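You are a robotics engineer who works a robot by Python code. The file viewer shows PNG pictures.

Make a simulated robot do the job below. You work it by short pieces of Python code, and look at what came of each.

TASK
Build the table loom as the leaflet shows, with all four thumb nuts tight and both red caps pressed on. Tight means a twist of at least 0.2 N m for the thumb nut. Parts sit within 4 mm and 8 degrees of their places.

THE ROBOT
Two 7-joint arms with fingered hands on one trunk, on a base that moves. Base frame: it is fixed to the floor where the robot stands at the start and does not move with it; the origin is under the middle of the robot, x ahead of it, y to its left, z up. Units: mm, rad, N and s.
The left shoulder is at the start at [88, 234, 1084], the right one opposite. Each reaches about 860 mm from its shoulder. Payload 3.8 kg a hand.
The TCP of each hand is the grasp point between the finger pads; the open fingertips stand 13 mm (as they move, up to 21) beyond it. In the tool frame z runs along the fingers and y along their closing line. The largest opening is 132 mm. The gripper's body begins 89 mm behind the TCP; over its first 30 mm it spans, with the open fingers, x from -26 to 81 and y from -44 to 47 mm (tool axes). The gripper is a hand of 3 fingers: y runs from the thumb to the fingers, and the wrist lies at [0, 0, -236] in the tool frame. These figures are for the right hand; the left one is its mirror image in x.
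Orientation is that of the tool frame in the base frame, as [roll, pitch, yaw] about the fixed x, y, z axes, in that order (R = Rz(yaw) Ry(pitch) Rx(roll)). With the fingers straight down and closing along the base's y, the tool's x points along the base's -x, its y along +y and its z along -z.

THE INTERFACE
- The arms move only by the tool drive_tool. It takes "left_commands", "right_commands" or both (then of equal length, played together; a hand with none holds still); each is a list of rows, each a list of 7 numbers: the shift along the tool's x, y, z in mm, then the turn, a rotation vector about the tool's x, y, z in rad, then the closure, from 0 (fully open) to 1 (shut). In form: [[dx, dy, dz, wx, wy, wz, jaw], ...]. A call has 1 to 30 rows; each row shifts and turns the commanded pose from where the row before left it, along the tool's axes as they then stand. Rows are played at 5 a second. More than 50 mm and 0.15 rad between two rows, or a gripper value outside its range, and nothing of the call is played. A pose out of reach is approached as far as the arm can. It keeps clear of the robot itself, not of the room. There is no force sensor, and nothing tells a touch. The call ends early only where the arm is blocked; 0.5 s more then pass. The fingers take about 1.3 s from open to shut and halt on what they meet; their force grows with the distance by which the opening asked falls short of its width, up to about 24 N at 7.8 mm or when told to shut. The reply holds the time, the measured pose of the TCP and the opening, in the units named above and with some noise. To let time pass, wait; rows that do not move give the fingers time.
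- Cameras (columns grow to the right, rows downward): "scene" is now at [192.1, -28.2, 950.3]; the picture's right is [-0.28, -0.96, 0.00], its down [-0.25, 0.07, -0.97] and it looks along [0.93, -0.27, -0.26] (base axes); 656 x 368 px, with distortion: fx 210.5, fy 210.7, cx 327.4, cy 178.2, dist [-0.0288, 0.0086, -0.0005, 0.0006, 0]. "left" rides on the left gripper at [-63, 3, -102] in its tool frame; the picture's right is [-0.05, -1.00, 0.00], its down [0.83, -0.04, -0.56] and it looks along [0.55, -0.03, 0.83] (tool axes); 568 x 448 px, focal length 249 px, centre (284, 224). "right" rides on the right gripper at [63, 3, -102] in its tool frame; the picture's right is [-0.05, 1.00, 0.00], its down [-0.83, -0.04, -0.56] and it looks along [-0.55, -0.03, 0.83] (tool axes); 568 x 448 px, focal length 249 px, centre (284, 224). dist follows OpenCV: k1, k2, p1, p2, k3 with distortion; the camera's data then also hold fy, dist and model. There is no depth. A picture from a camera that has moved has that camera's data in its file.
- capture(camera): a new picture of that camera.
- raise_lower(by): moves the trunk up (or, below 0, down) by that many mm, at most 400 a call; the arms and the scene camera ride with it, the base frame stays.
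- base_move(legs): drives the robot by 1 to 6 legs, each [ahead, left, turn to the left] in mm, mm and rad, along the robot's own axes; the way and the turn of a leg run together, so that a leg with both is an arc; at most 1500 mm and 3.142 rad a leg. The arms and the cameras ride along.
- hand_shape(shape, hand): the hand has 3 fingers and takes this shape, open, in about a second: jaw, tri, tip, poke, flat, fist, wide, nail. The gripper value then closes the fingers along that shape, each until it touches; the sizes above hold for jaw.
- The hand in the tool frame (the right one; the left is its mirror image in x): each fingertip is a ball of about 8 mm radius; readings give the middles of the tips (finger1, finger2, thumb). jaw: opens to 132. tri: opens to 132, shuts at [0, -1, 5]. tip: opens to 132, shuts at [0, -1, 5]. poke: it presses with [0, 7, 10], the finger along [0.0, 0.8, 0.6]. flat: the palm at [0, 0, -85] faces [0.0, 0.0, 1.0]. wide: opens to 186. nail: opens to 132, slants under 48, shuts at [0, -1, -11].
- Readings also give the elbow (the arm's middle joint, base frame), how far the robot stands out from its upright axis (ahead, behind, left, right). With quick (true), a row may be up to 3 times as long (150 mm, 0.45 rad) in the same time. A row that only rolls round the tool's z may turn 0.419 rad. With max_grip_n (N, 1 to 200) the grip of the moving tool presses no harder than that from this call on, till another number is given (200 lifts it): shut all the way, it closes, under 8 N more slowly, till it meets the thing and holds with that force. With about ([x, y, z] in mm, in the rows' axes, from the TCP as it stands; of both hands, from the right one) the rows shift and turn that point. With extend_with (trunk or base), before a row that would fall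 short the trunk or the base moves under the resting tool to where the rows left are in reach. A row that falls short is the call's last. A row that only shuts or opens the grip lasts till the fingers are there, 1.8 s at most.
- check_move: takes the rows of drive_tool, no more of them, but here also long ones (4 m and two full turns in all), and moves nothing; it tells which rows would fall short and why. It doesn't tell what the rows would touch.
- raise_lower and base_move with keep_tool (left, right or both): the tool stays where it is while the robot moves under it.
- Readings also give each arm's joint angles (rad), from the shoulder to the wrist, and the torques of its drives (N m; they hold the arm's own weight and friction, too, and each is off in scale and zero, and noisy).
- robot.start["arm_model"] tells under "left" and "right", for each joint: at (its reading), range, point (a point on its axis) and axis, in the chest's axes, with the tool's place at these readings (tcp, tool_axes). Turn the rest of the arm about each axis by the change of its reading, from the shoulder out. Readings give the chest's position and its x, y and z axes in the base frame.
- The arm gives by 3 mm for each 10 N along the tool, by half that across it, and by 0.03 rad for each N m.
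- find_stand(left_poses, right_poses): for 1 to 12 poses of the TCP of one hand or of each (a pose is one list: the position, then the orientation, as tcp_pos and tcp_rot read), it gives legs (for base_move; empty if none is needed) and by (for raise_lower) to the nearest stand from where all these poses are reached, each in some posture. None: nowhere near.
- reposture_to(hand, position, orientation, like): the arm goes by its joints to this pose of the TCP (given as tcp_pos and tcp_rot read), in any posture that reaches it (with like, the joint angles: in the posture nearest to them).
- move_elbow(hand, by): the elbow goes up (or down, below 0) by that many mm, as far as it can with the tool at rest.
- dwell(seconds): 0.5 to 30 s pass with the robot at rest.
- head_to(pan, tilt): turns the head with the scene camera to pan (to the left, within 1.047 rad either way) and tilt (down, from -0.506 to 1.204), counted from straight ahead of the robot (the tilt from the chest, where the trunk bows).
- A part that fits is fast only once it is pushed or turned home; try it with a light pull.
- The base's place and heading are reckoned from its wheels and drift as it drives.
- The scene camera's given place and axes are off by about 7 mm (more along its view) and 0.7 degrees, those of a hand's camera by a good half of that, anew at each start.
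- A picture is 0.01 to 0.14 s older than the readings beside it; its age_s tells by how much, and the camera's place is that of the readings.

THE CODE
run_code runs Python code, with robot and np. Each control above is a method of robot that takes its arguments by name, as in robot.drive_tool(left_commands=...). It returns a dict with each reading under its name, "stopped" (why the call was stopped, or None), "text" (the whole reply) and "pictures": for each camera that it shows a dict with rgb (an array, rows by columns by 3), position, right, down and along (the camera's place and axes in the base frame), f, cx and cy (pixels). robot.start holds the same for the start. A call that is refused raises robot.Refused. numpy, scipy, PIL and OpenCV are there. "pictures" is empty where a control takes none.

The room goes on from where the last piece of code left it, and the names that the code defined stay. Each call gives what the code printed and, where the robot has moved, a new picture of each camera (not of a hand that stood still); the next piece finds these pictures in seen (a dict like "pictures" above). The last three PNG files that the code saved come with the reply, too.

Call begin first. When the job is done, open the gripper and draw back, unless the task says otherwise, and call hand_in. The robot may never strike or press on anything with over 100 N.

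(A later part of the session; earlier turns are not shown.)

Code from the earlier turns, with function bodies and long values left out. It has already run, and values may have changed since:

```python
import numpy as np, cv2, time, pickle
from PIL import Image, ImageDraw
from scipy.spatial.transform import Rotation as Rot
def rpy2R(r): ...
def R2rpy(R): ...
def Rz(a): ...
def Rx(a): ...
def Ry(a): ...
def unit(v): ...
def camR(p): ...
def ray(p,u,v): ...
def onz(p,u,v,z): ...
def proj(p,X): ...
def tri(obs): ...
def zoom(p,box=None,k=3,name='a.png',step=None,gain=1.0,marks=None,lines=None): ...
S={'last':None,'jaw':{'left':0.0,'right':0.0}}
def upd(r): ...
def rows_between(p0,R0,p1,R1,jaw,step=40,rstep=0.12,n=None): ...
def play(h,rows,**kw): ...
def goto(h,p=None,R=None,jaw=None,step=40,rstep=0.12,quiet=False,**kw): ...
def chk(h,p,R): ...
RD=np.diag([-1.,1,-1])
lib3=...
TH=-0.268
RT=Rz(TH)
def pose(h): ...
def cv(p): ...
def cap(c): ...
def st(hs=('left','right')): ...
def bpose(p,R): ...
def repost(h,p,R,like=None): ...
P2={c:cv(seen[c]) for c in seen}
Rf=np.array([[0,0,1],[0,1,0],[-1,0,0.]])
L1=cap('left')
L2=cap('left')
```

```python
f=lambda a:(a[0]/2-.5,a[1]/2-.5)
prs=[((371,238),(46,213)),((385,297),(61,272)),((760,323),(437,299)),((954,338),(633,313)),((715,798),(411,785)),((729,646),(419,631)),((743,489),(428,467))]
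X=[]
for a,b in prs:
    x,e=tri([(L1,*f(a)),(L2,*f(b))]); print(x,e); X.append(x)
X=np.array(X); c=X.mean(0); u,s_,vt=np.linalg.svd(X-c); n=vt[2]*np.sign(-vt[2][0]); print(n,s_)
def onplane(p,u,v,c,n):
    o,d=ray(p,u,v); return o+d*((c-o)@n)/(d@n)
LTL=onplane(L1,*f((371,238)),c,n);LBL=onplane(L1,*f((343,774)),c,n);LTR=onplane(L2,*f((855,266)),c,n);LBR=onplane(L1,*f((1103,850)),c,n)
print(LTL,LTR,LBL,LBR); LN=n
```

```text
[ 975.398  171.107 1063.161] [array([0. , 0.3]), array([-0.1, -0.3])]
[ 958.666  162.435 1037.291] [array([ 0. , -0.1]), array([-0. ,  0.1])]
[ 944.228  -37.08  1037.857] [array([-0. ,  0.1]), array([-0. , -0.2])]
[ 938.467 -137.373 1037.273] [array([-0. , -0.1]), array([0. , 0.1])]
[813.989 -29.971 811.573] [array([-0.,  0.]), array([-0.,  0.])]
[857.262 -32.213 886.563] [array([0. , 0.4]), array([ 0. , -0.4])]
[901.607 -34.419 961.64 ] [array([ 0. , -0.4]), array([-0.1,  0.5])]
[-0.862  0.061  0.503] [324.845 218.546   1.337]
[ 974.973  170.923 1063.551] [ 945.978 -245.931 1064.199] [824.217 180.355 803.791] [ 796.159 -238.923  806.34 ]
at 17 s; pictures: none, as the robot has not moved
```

```python
goto('left',[680,60,1080],Rf,quiet=True)
upd(robot.base_move(legs=[[90,0,0]])); st()
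eu=unit(LTR-LTL); ev=unit(np.cross(eu,LN)); 
if ev[2]>0: ev=-ev
def cellc(i,j): return LTL+eu*(10+100*j+50)+ev*(31+87*i+43.5)
def rect(p,i,j,k=7,m=3):
    c=cellc(i,j); us=np.arange(-50-m,50+m,1/k); vs=np.arange(-44-m,44+m,1/k)
    U,V=np.meshgrid(us,vs); X=c+U[...,None]*eu+V[...,None]*ev
    uv=proj(p,X.reshape(-1,3)).reshape(*U.shape,2).astype(np.float32)
    im=cv2.remap(p['rgb'],uv[...,0],uv[...,1],cv2.INTER_LANCZOS4)
    return np.clip(255*(im/200.)**0.85,0,255).astype(np.uint8)
def lookR(pitch):  # tool z pitched down from the leaflet-facing horizontal
    h=unit([-LN[0],-LN[1],0]); z=h*np.cos(pitch)+np.array([0,0,-np.sin(pitch)]); y=np.cross([0,0,1.],h); return np.array([np.cross(y,z),y,z]).T
cells={}
def shoot(i,j,pitch=0.45,dz=40):
    R=lookR(pitch); c=cellc(i,j)
    tcp=c+LN*48+ev*dz
    print(i,j,tcp); goto('left',tcp,R,quiet=True); robot.dwell(seconds=0.5)
    cells[i,j]=cap('left')
shoot(0,0); shoot(0,1); 
Image.fromarray(np.hstack([rect(cells[0,0],0,0),rect(cells[0,1],0,1)])).save('a.png')
```

```text
goto left [ 681.146   58.042 1082.2  ] err [ 1.146 -1.958  2.2  ] [ 0.     0.    -0.002] w 132.0
left [ 772.    57.3 1083.7] x [ 0.003  0.001 -1.   ] z [ 1.    -0.     0.003] w 132.0 jaw q [2.22, 0.344, -2.436, 1.829, -2.8, 1.415, 1.159] elb [ 463.  184. 1343.]
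right [ 504.8  -99.9 1193.4] x [-1.     0.004 -0.003] z [ 0.003  0.003 -1.   ] w 132.1 jaw q [1.78, 0.894, -0.813, 1.848, 1.977, -2.011, -0.086] elb [ 454. -362. 1292.]
t 20.0 base [149.9   5.5] 0.0 trunk [-482.0, 0.0] chest [ 132.    7. 1183.]
0 0 [871.989 117.825 988.791]
0 1 [865.05   18.066 988.946]
goto left [865.26   16.721 992.3  ] err [ 0.21  -1.345  3.354] [0.    0.005 0.001] w 132.0
at 24 s; pictures: scene, right, left, a.png
```

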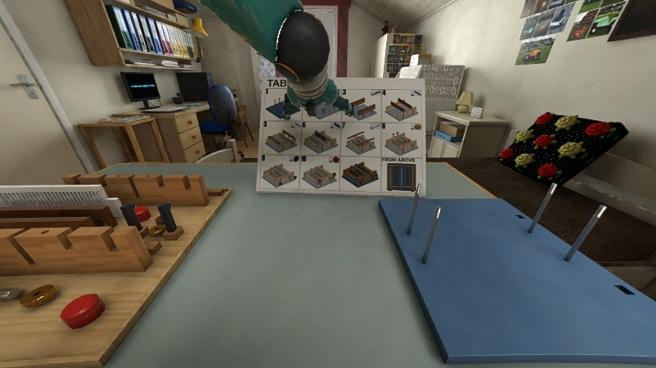

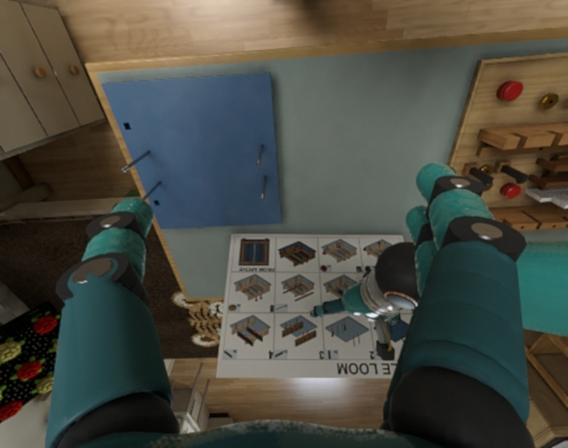

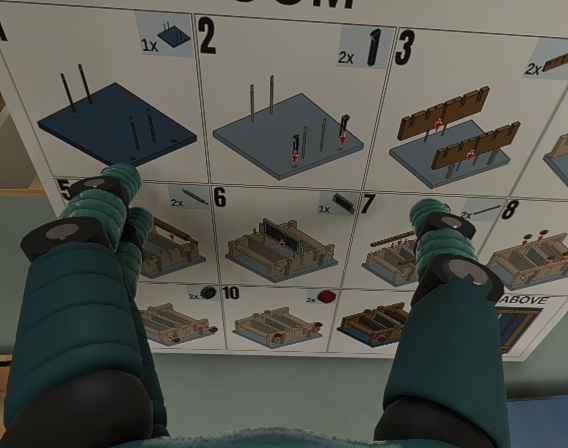

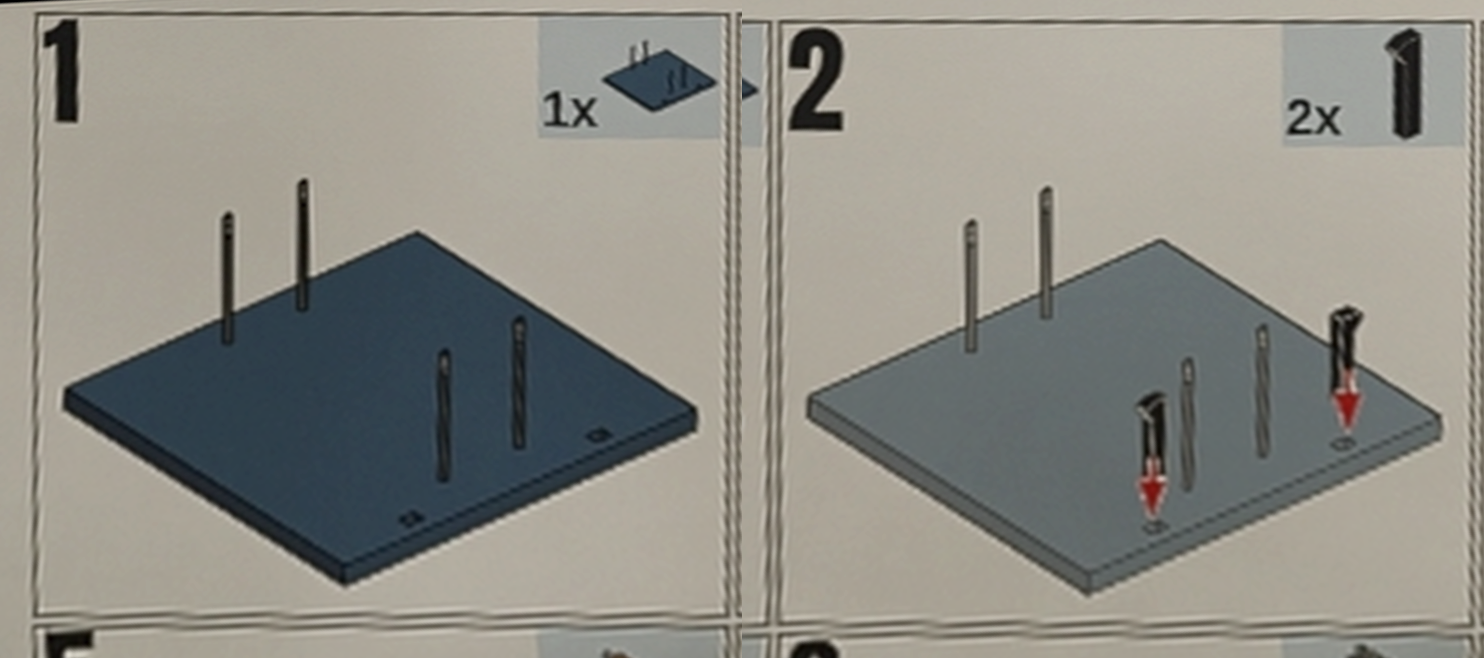

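```python
shoot(0,2); shoot(0,3); shoot(1,3,dz=5); shoot(1,2,dz=5); shoot(1,1,dz=30); shoot(1,0,dz=30)
for nm,ks in (('a.png',[(0,2),(0,3)]),('b.png',[(1,0),(1,1)]),('c.png',[(1,2),(1,3)])):
    Image.fromarray(np.hstack([rect(cells[k],*k) for k in ks])).save(nm)
```

```text
0 2 [858.111 -81.693 989.1  ]
0 3 [ 851.172 -181.452  989.255]
goto left [ 853.556 -171.394  988.5  ] err [ 2.383 10.058 -0.755] [-0.002 -0.    -0.001] w 132.0
1 3 [ 825.091 -179.707  944.303]
goto left [ 821.913 -177.387  944.8  ] err [-3.178  2.32   0.497] [ 0.002 -0.001 -0.003] w 132.0
1 2 [832.03  -79.948 944.148]
1 1 [826.43   20.649 922.381]
goto left [826.734  19.934 918.4  ] err [ 0.304 -0.715 -3.981] [-0.003  0.     0.005] w 132.0
1 0 [833.369 120.408 922.226]
at 35 s; pictures: scene, left, a.png, b.png, c.png
```

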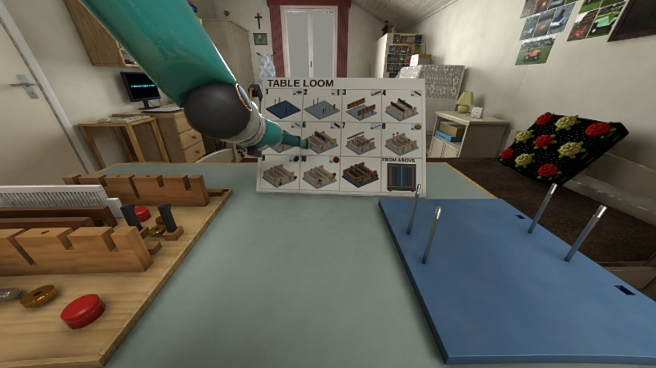

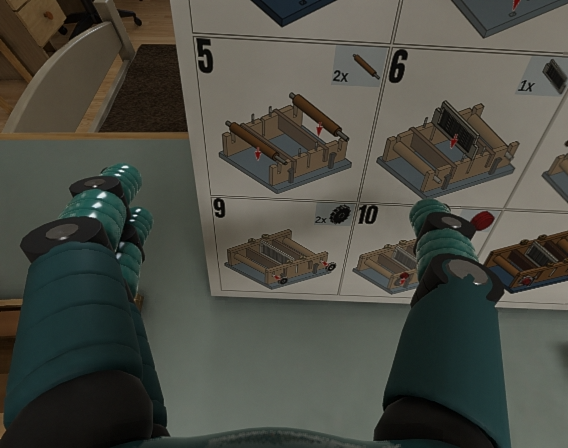

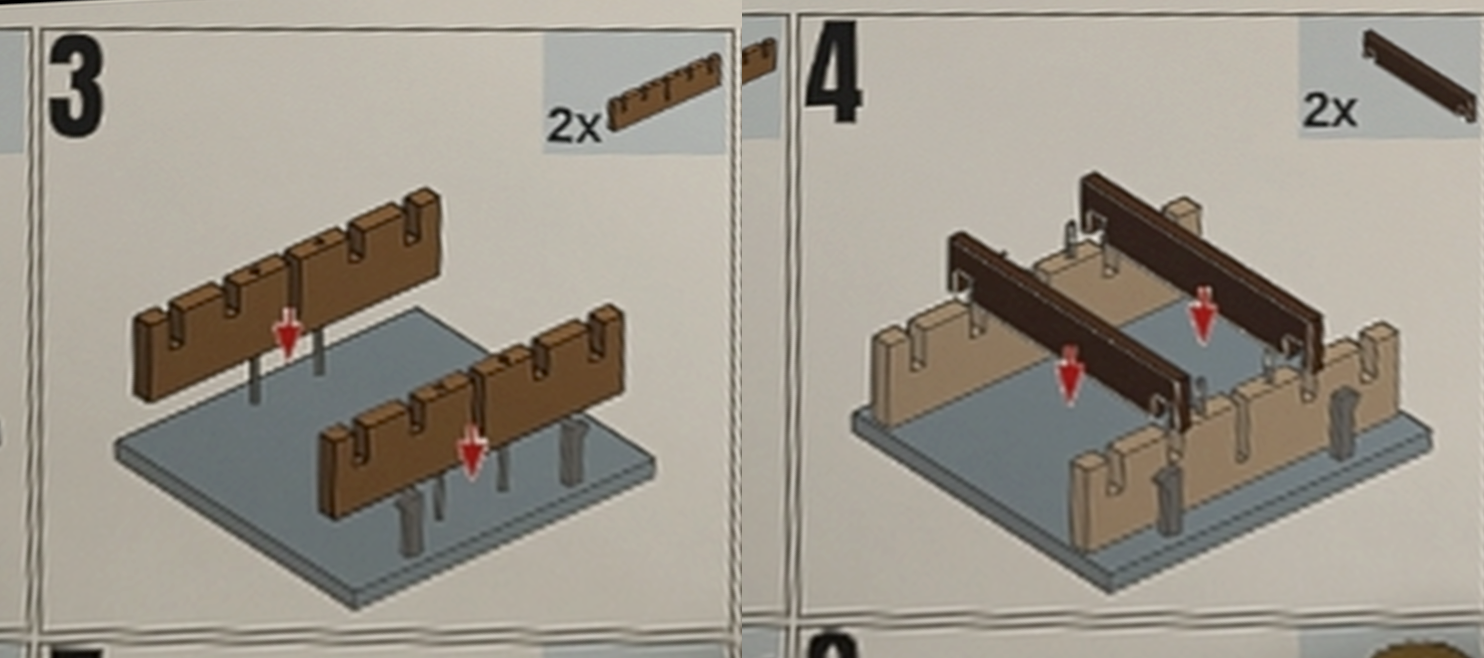

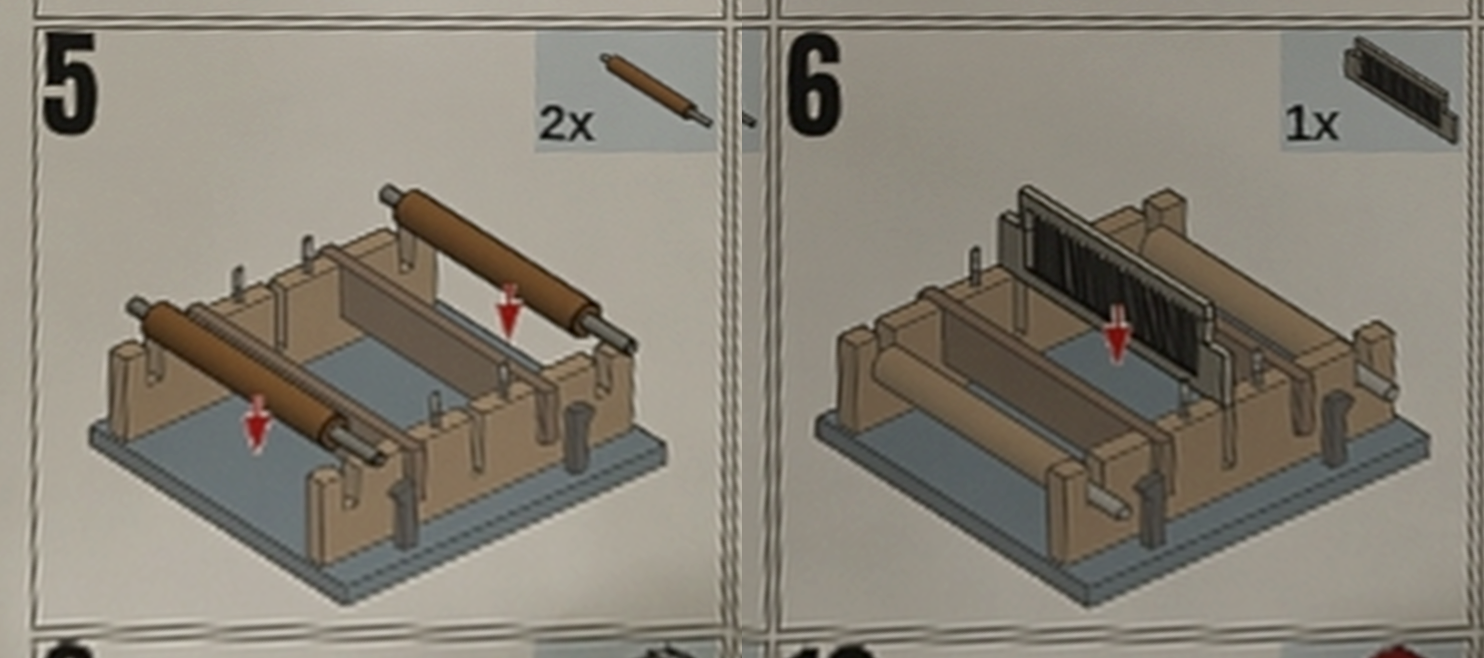

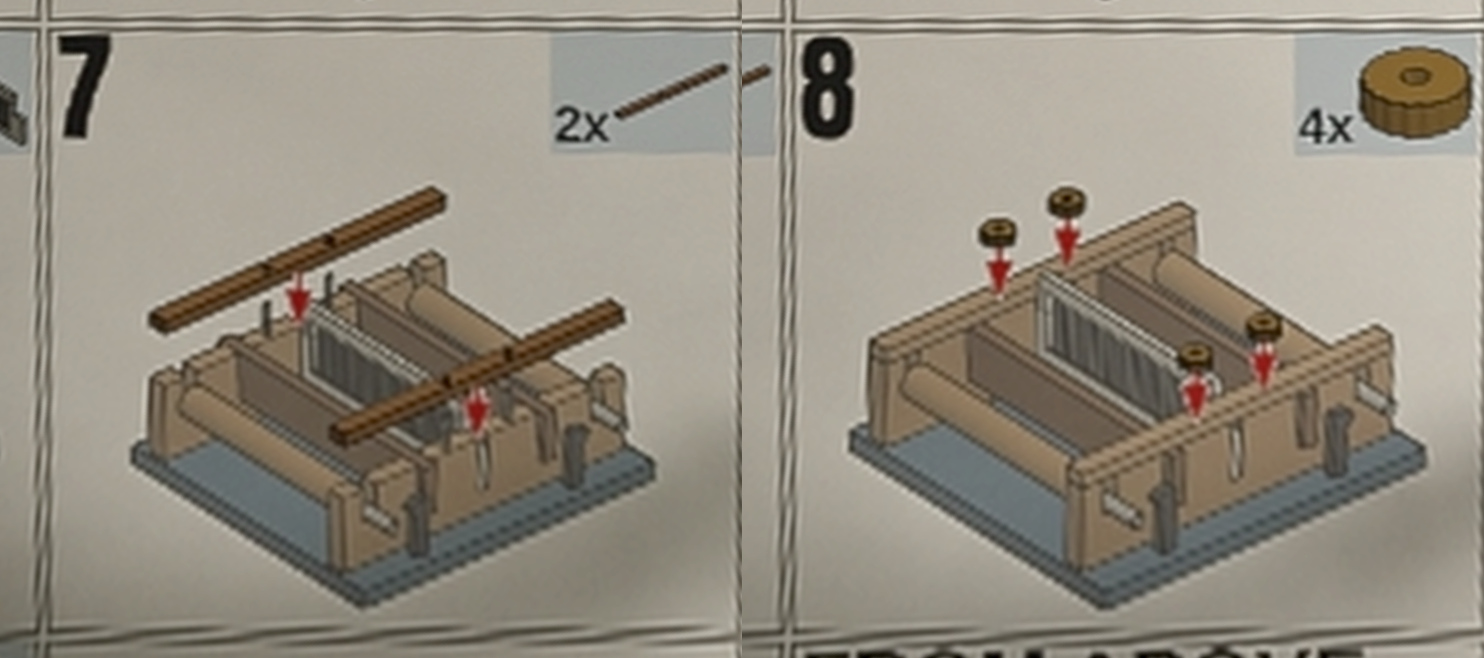

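```python
shoot(2,0,dz=15); shoot(2,1,dz=15)
shoot(1,1,dz=0); c11=cells[1,1]
goto('left',[785,-80,965],lookR(0.1),quiet=True); cells[2,2]=cap('left')
goto('left',[785,-170,975],lookR(0.1),quiet=True); cells[2,3]=cap('left')
for nm,ks in (('a.png',[(2,0),(2,1)]),('b.png',[(2,2),(2,3)])):
    Image.fromarray(np.hstack([rect(cells[k],*k) for k in ks])).save(nm)
goto('left',[750,100,1050],lookR(0.45),quiet=True)
Image.fromarray(rect(cells[0,1],0,1,k=14)).save('c.png')
```

```text
2 0 [797.257 122.823 859.984]
goto left [831.734 119.927 923.7  ] err [34.477 -2.896 63.716] [0.013 0.015 0.009] w 132.0
2 1 [790.318  23.064 860.139]
goto left [790.678  20.195 862.4  ] err [ 0.36  -2.869  2.261] [-0.003  0.002  0.005] w 132.0
1 1 [841.477  19.643 948.315]
at 44 s; pictures: scene, left, a.png, b.png, c.png
```

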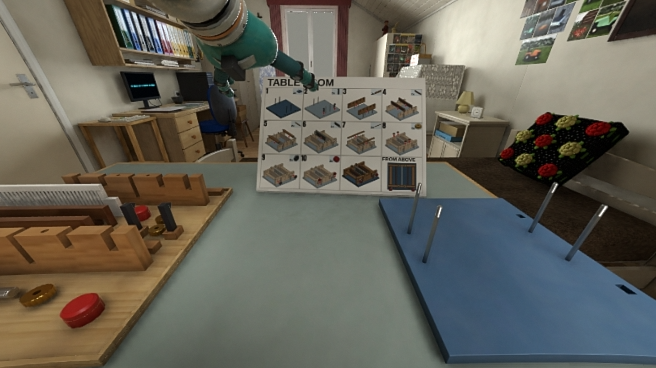

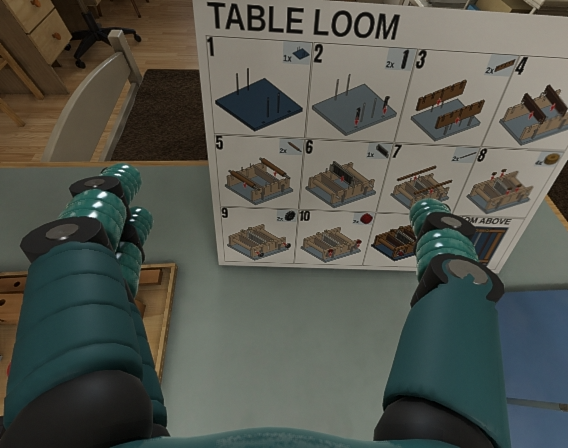

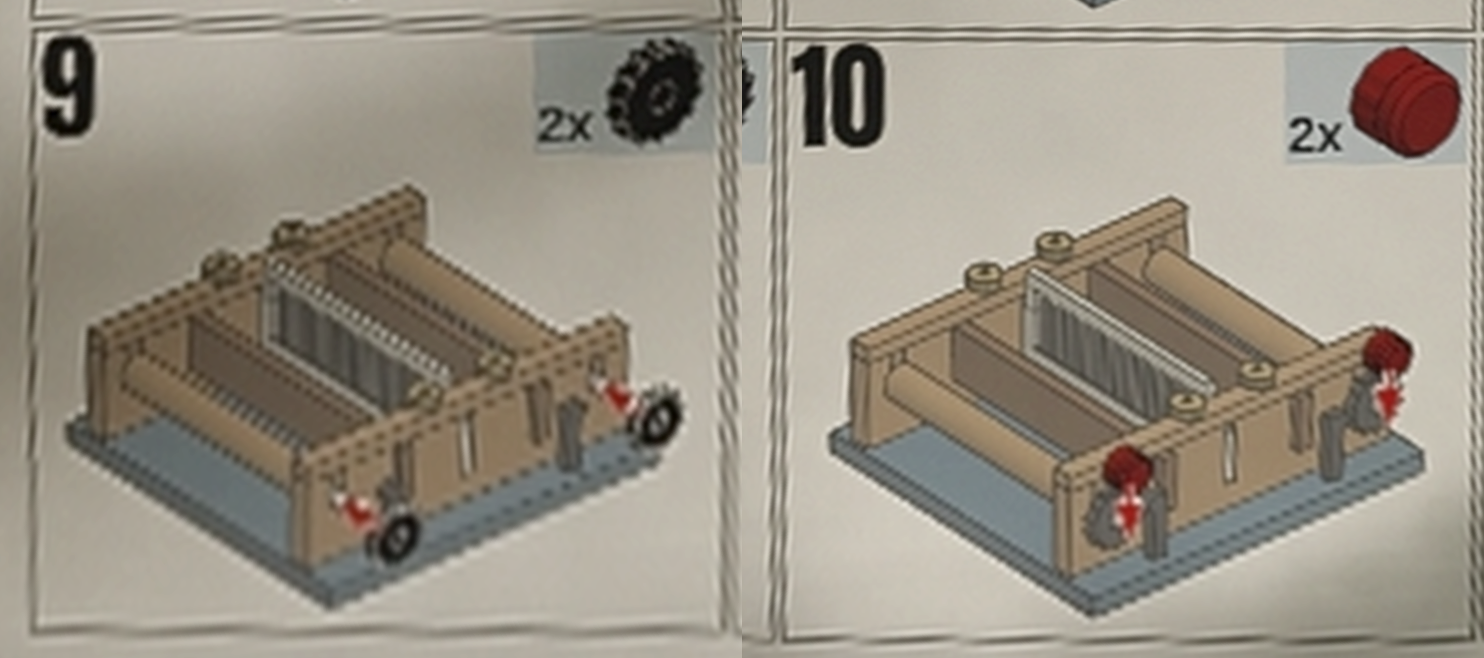

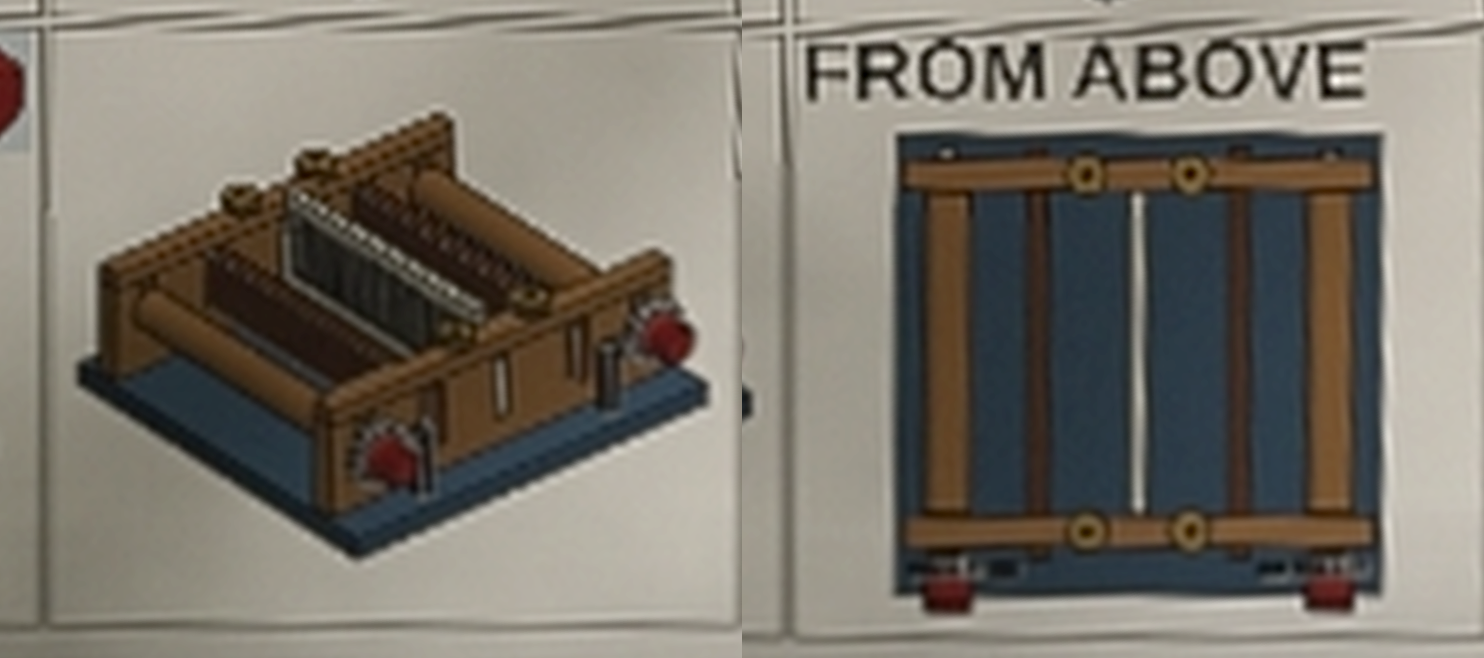

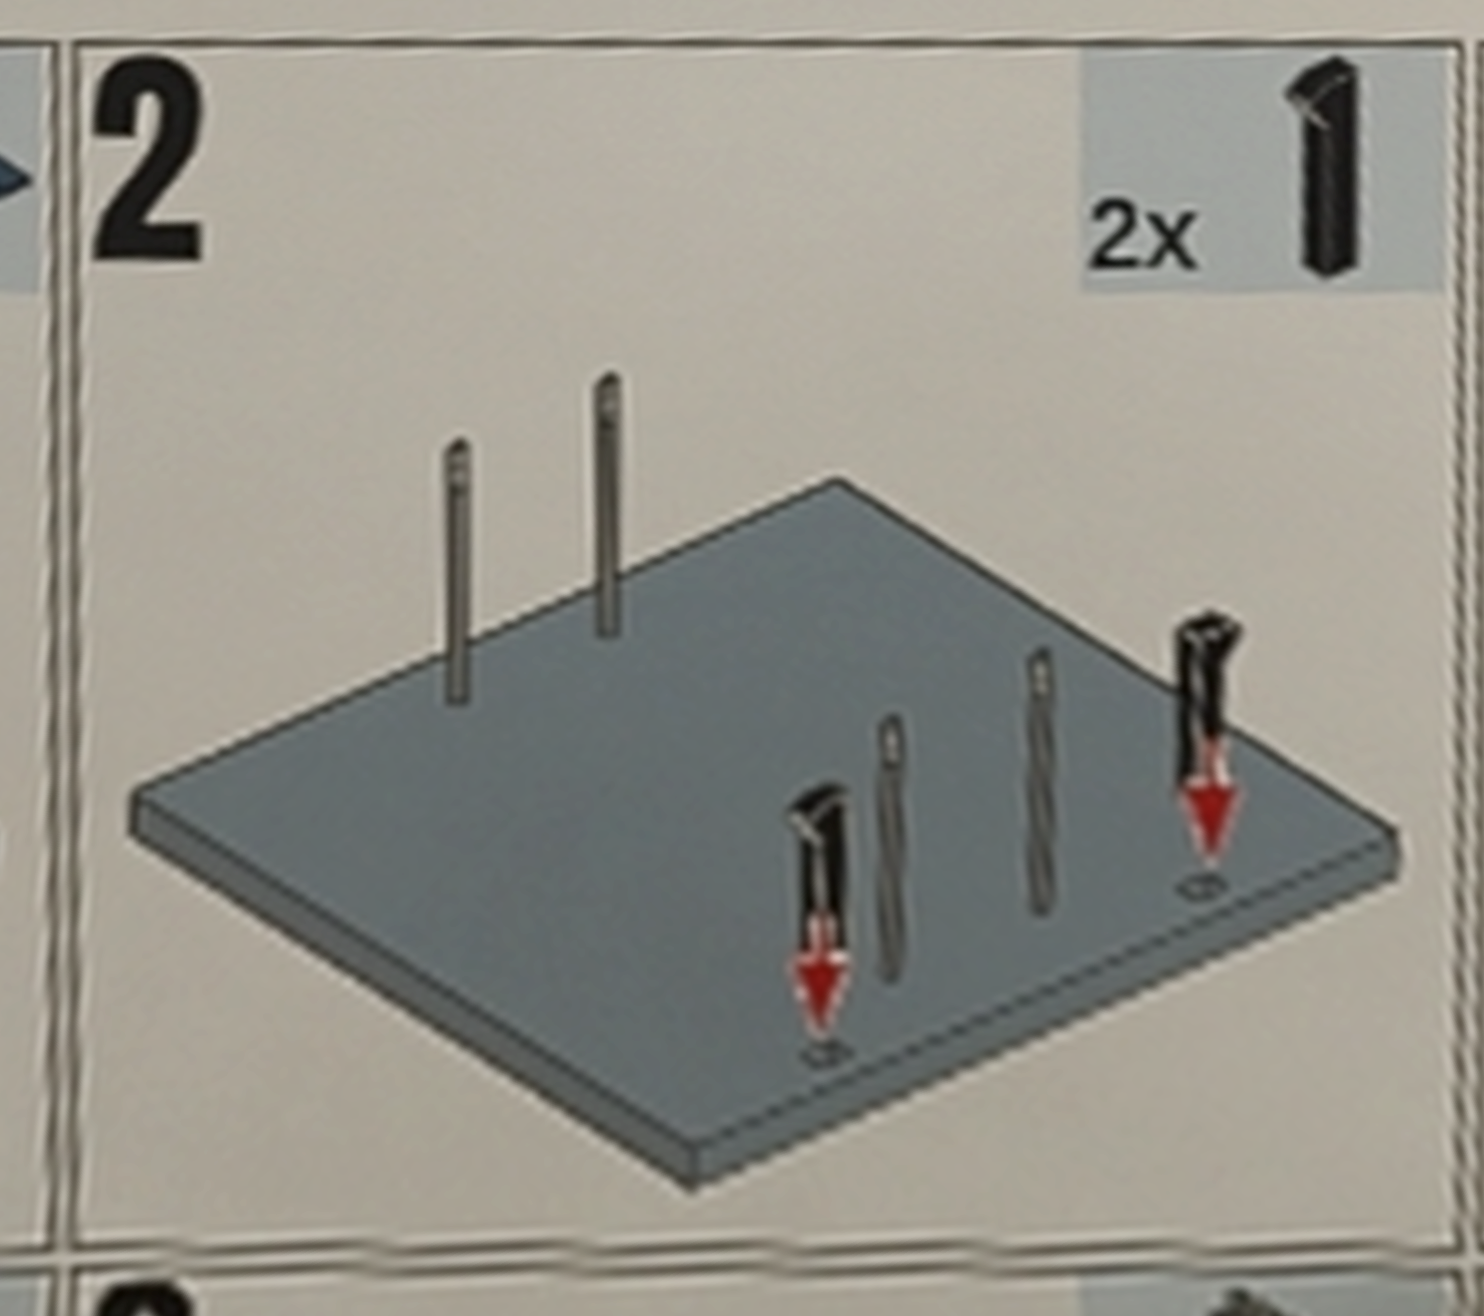

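```python
lib4=r'''
def goto(h,p=None,R=None,jaw=None,step=40,rstep=0.12,quiet=False,**kw):
    p0,R0=pose(h)
    p=p0 if p is None else np.array(p,float); R=R0 if R is None else R
    jaw=S['jaw'][h] if jaw is None else jaw
    r=play(h,rows_between(p0,R0,p,R,jaw,step,rstep),**kw)
    p1,R1=pose(h); e=p1-p; er=Rot.from_matrix(R1@R.T).as_rotvec()
    if not quiet or np.linalg.norm(e)>4 or np.linalg.norm(er)>0.03: print('goto',h,p1.round(1),'err',e.round(1),er,'w',r[h+'_gripper_width'])
    x=extra(r)
    if x: print('   >>',x)
    return r
KEYS=('clock','left_','right_','trunk travel','robot x','stands out','chest ','head pan')
def extra(r): return ' | '.join(l for l in r['text'].split('\n') if not l.startswith(KEYS))
def TR(yaw=0,pitch=0,roll=0):
    # fingers down; yaw about vertical; pitch>0 swings the fingers forward(+x); roll>0 swings them to +y
    return Rx(roll)@Ry(-pitch)@Rz(yaw)@RD
'''
open('lib4.py','w').write(lib4); exec(lib4)
print(TR(0,0.58))
goto('left',[700,420,1080],TR(0,0.58)); st('left')
T1=cap('left'); zoom(T1,None,2,'a.png',step=40)
a=[]
for i in range(6):
    r=robot.dwell(seconds=0.5); a.append(r['left_tcp_pos']+r['left_tcp_rot']+r['right_tcp_pos']+r['right_tcp_rot'])
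print(np.array(a))
```

```text
[[-0.836  0.     0.548]
 [ 0.     1.     0.   ]
 [-0.548  0.    -0.836]]
goto left [ 697.8  420.4 1081. ] err [-2.2  0.4  1. ] [ 0.    -0.001 -0.002] w 132.0
   >> left joints allow a turn about the tool's z of: [1.92, -4.014]
left [ 697.8  420.4 1081. ] x [-0.836  0.002 -0.549] z [ 0.549 -0.001 -0.836] w 132.0 jaw q [2.185, 1.597, -2.131, 1.768, -1.494, 0.827, -1.0] elb [ 289.  514. 1335.]
t 46.1 base [150.2   5.6] 0.0 trunk [-482.0, 0.0] chest [ 132.    8. 1183.]
[[ 784.2    220.2   1081.3      3.138    0.579    2.87   461.    -230.9   1192.9      3.139    0.003    2.87 ]
 [ 784.6    220.    1080.8      3.138    0.581    2.87   461.    -230.9   1192.9      3.139    0.003    2.87 ]
 [ 784.6    220.    1080.8      3.138    0.581    2.87   461.    -230.9   1192.9      3.139    0.003    2.87 ]
 [ 784.6    220.    1080.8      3.138    0.581    2.87   461.    -230.9   1192.9      3.139    0.003    2.87 ]
 [ 784.6    220.    1080.8      3.138    0.581    2.87   461.    -230.9   1192.9      3.139    0.003    2.87 ]
 [ 784.6    220.1   1080.8      3.138    0.581    2.87   461.    -230.9   1192.9      3.139    0.003    2.87 ]]
at 49 s; pictures: scene, left, a.png
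```

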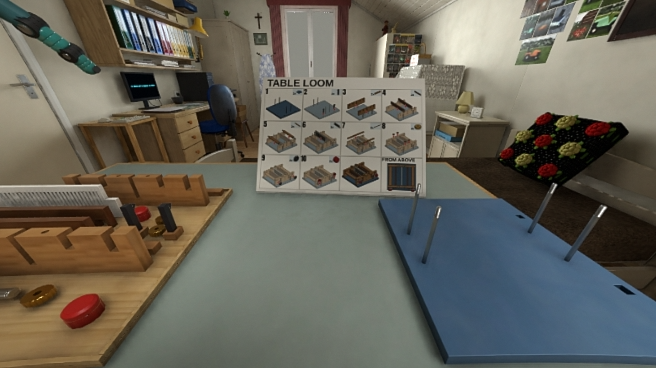

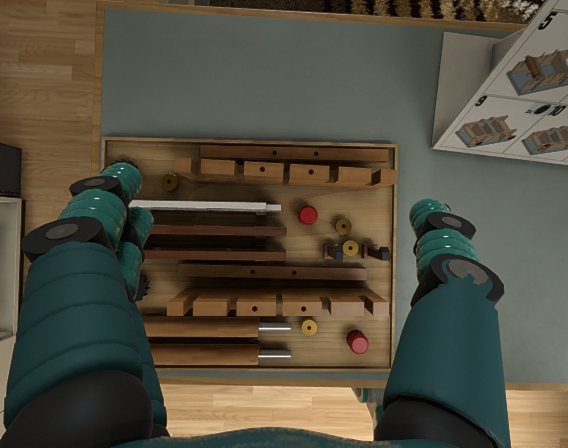

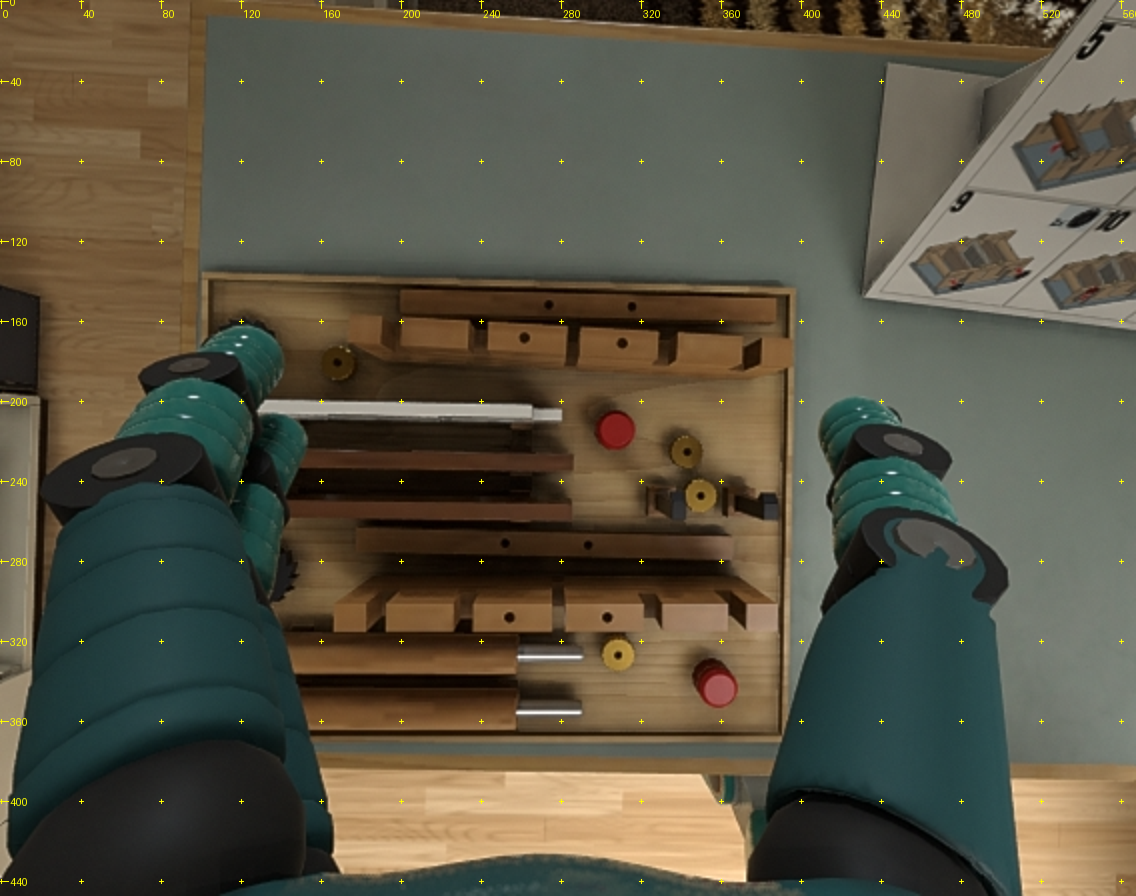

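```python
TV=[T1]
def snap(h,p,R,lst=None,**kw):
    goto(h,p,R,quiet=True,**kw); upd(robot.dwell(seconds=0.5)); q=cap(h)
    if lst is not None: lst.append(q)
    return q
snap('left',[680,580,990],TR(0,0.58),TV)
snap('left',[560,560,990],TR(0,0.58),TV)
snap('left',[560,380,990],TR(0,0.58),TV)
snap('left',[680,380,990],TR(0,0.58),TV)
snap('left',[680,300,960],TR(0,0.58),TV)
zoom(TV[1],(100,0,460,448),2.5,'a.png',step=40,gain=1.3);zoom(TV[2],(100,0,460,448),2.5,'b.png',step=40,gain=1.3);zoom(TV[5],(100,0,460,448),2.5,'c.png',step=40,gain=1.3)
```

```text
>> left joints allow a turn about the tool's z of: [1.396, -4.712]
   >> left joints allow a turn about the tool's z of: [1.571, -4.363]
   >> left joints allow a turn about the tool's z of: [2.443, -3.491]
   >> left joints allow a turn about the tool's z of: [2.443, -3.665]
   >> left joints allow a turn about the tool's z of: [2.967, -3.491]
at 58 s; pictures: scene, left, a.png, b.png, c.png
```

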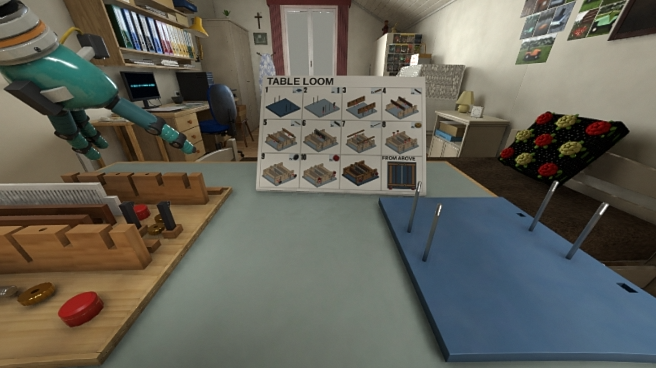

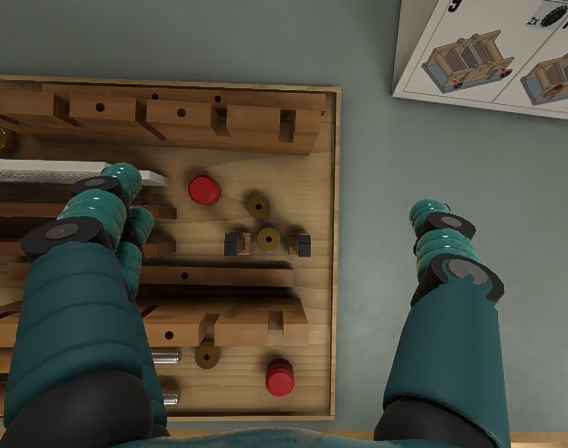

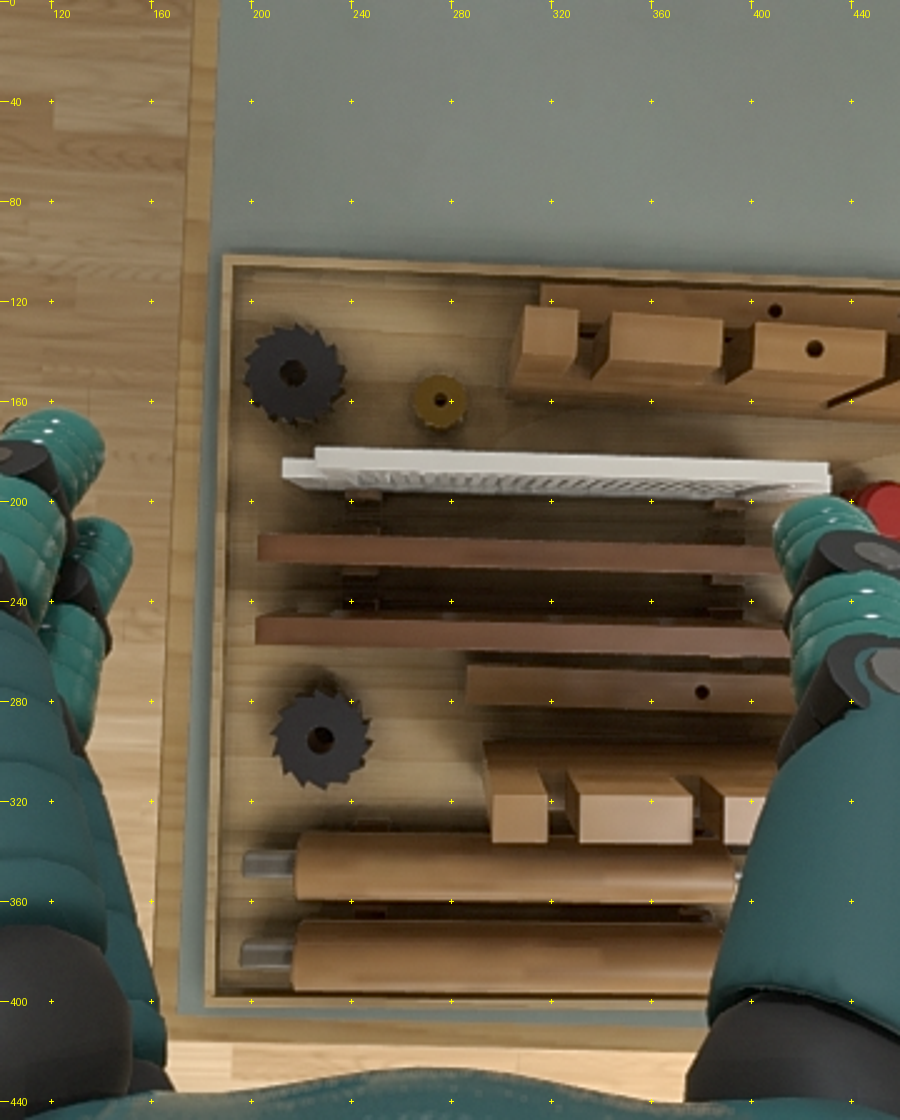

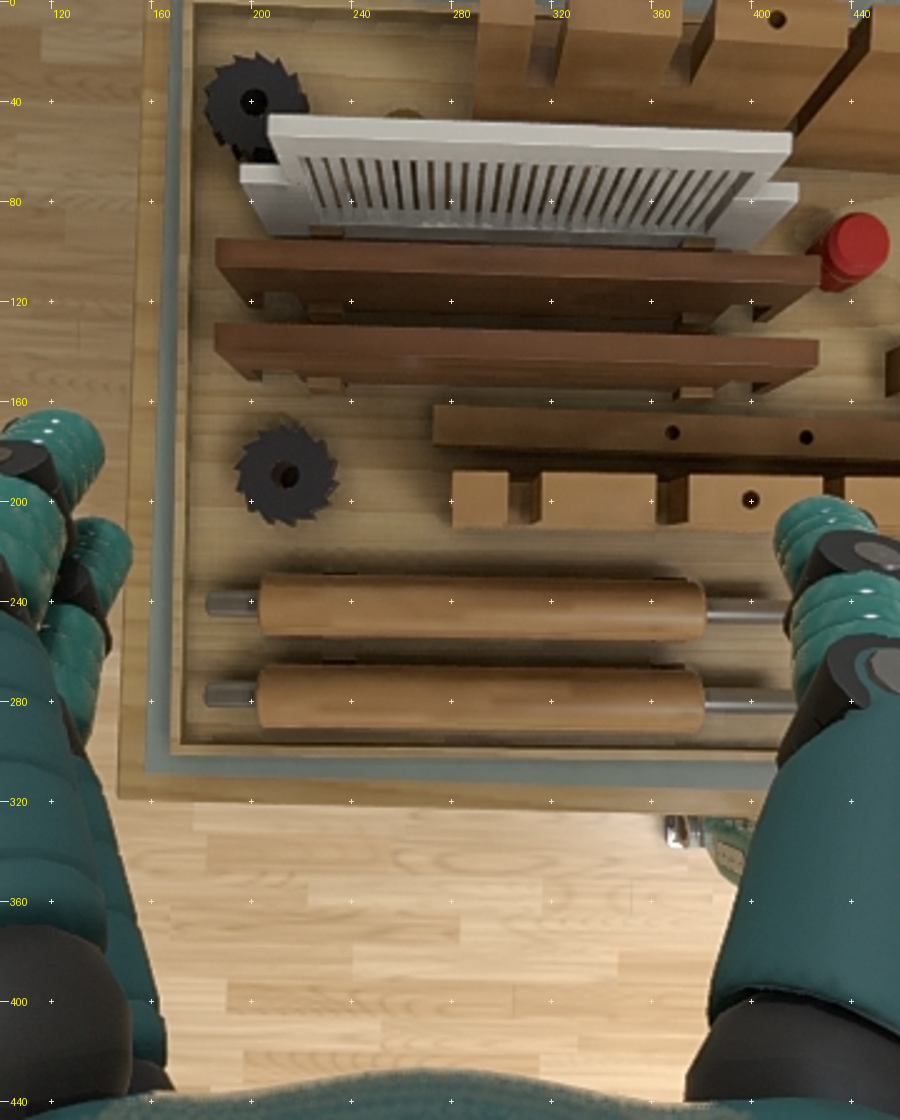

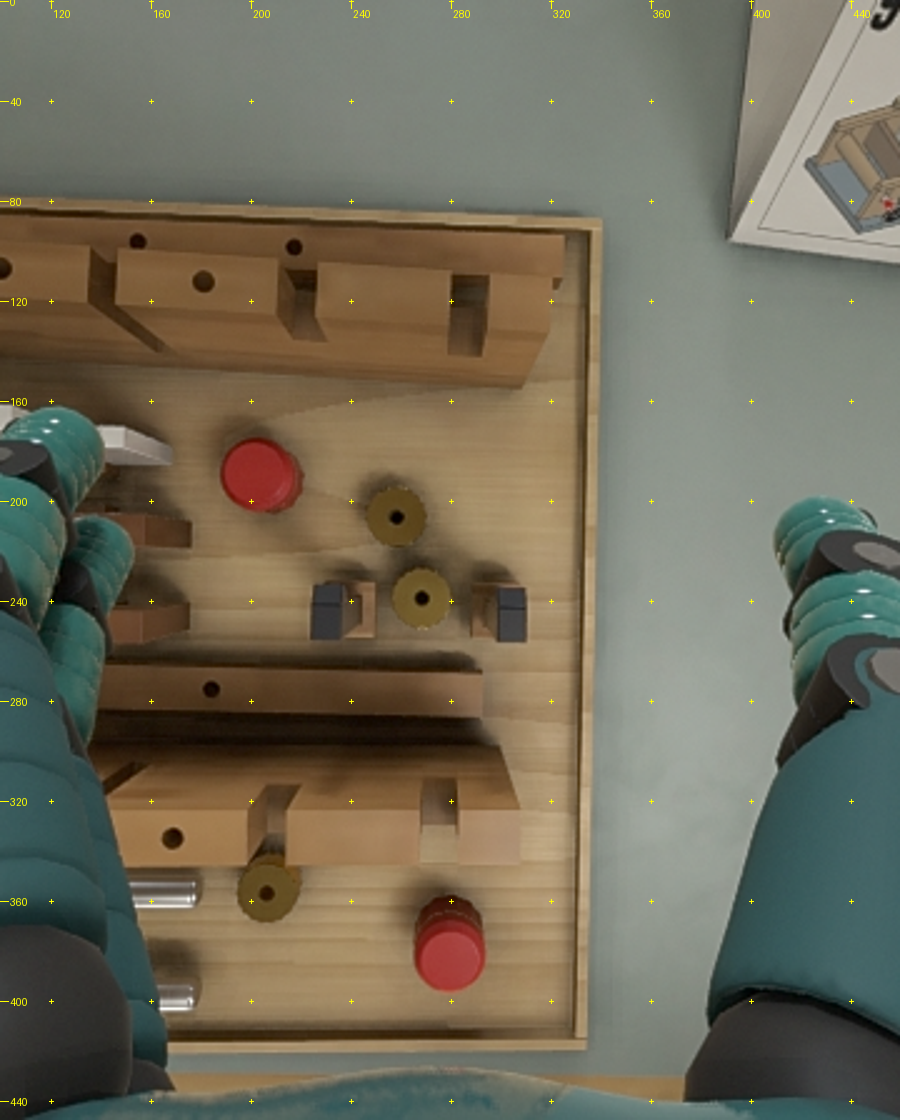

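```python
def extra(r): return ' | '.join(l for l in r['text'].split('\n') if not l.startswith(KEYS) and 'joints allow a turn' not in l)
snap('left',[660,330,970],TR(0,0.1),TV)
snap('left',[640,350,970],TR(0.8,0.2),TV)
snap('left',[620,380,970],TR(1.57,0.2,0.3),TV)
snap('left',[620,320,970],TR(1.57,0.0,0.0),TV)
snap('left',[600,350,970],TR(2.4,0.1,0.0),TV)
snap('left',[590,350,970],TR(3.14,0.0,0.0),TV)
st('left')
snap('left',[560,340,980],TR(3.14,-0.3,0.0),TV)
st('left')
Image.fromarray(np.vstack([np.hstack([TV[i]['rgb'] for i in (6,7,8)]),np.hstack([TV[i]['rgb'] for i in (9,10,11)])])).save('a.png')
```

```text
left [589.4 350.6 969. ] x [ 1.    -0.    -0.004] z [-0.004  0.004 -1.   ] w 132.0 jaw q [2.086, 1.389, -2.173, 1.822, -1.204, 1.105, 2.182] elb [ 353.  485. 1331.]
t 72.5 base [150.1   5.5] 0.0 trunk [-482.0, 0.0] chest [ 136.    9. 1181.]
left [559.7 340.5 980.7] x [ 0.956 -0.001 -0.294] z [-0.294 -0.004 -0.956] w 132.0 jaw q [2.042, 1.278, -2.14, 1.662, -0.976, 1.367, 2.068] elb [ 383.  459. 1329.]
t 74.1 base [150.2   5.6] 0.0 trunk [-482.0, 0.0] chest [ 136.    9. 1181.]
at 74 s; pictures: scene, left, a.png
```

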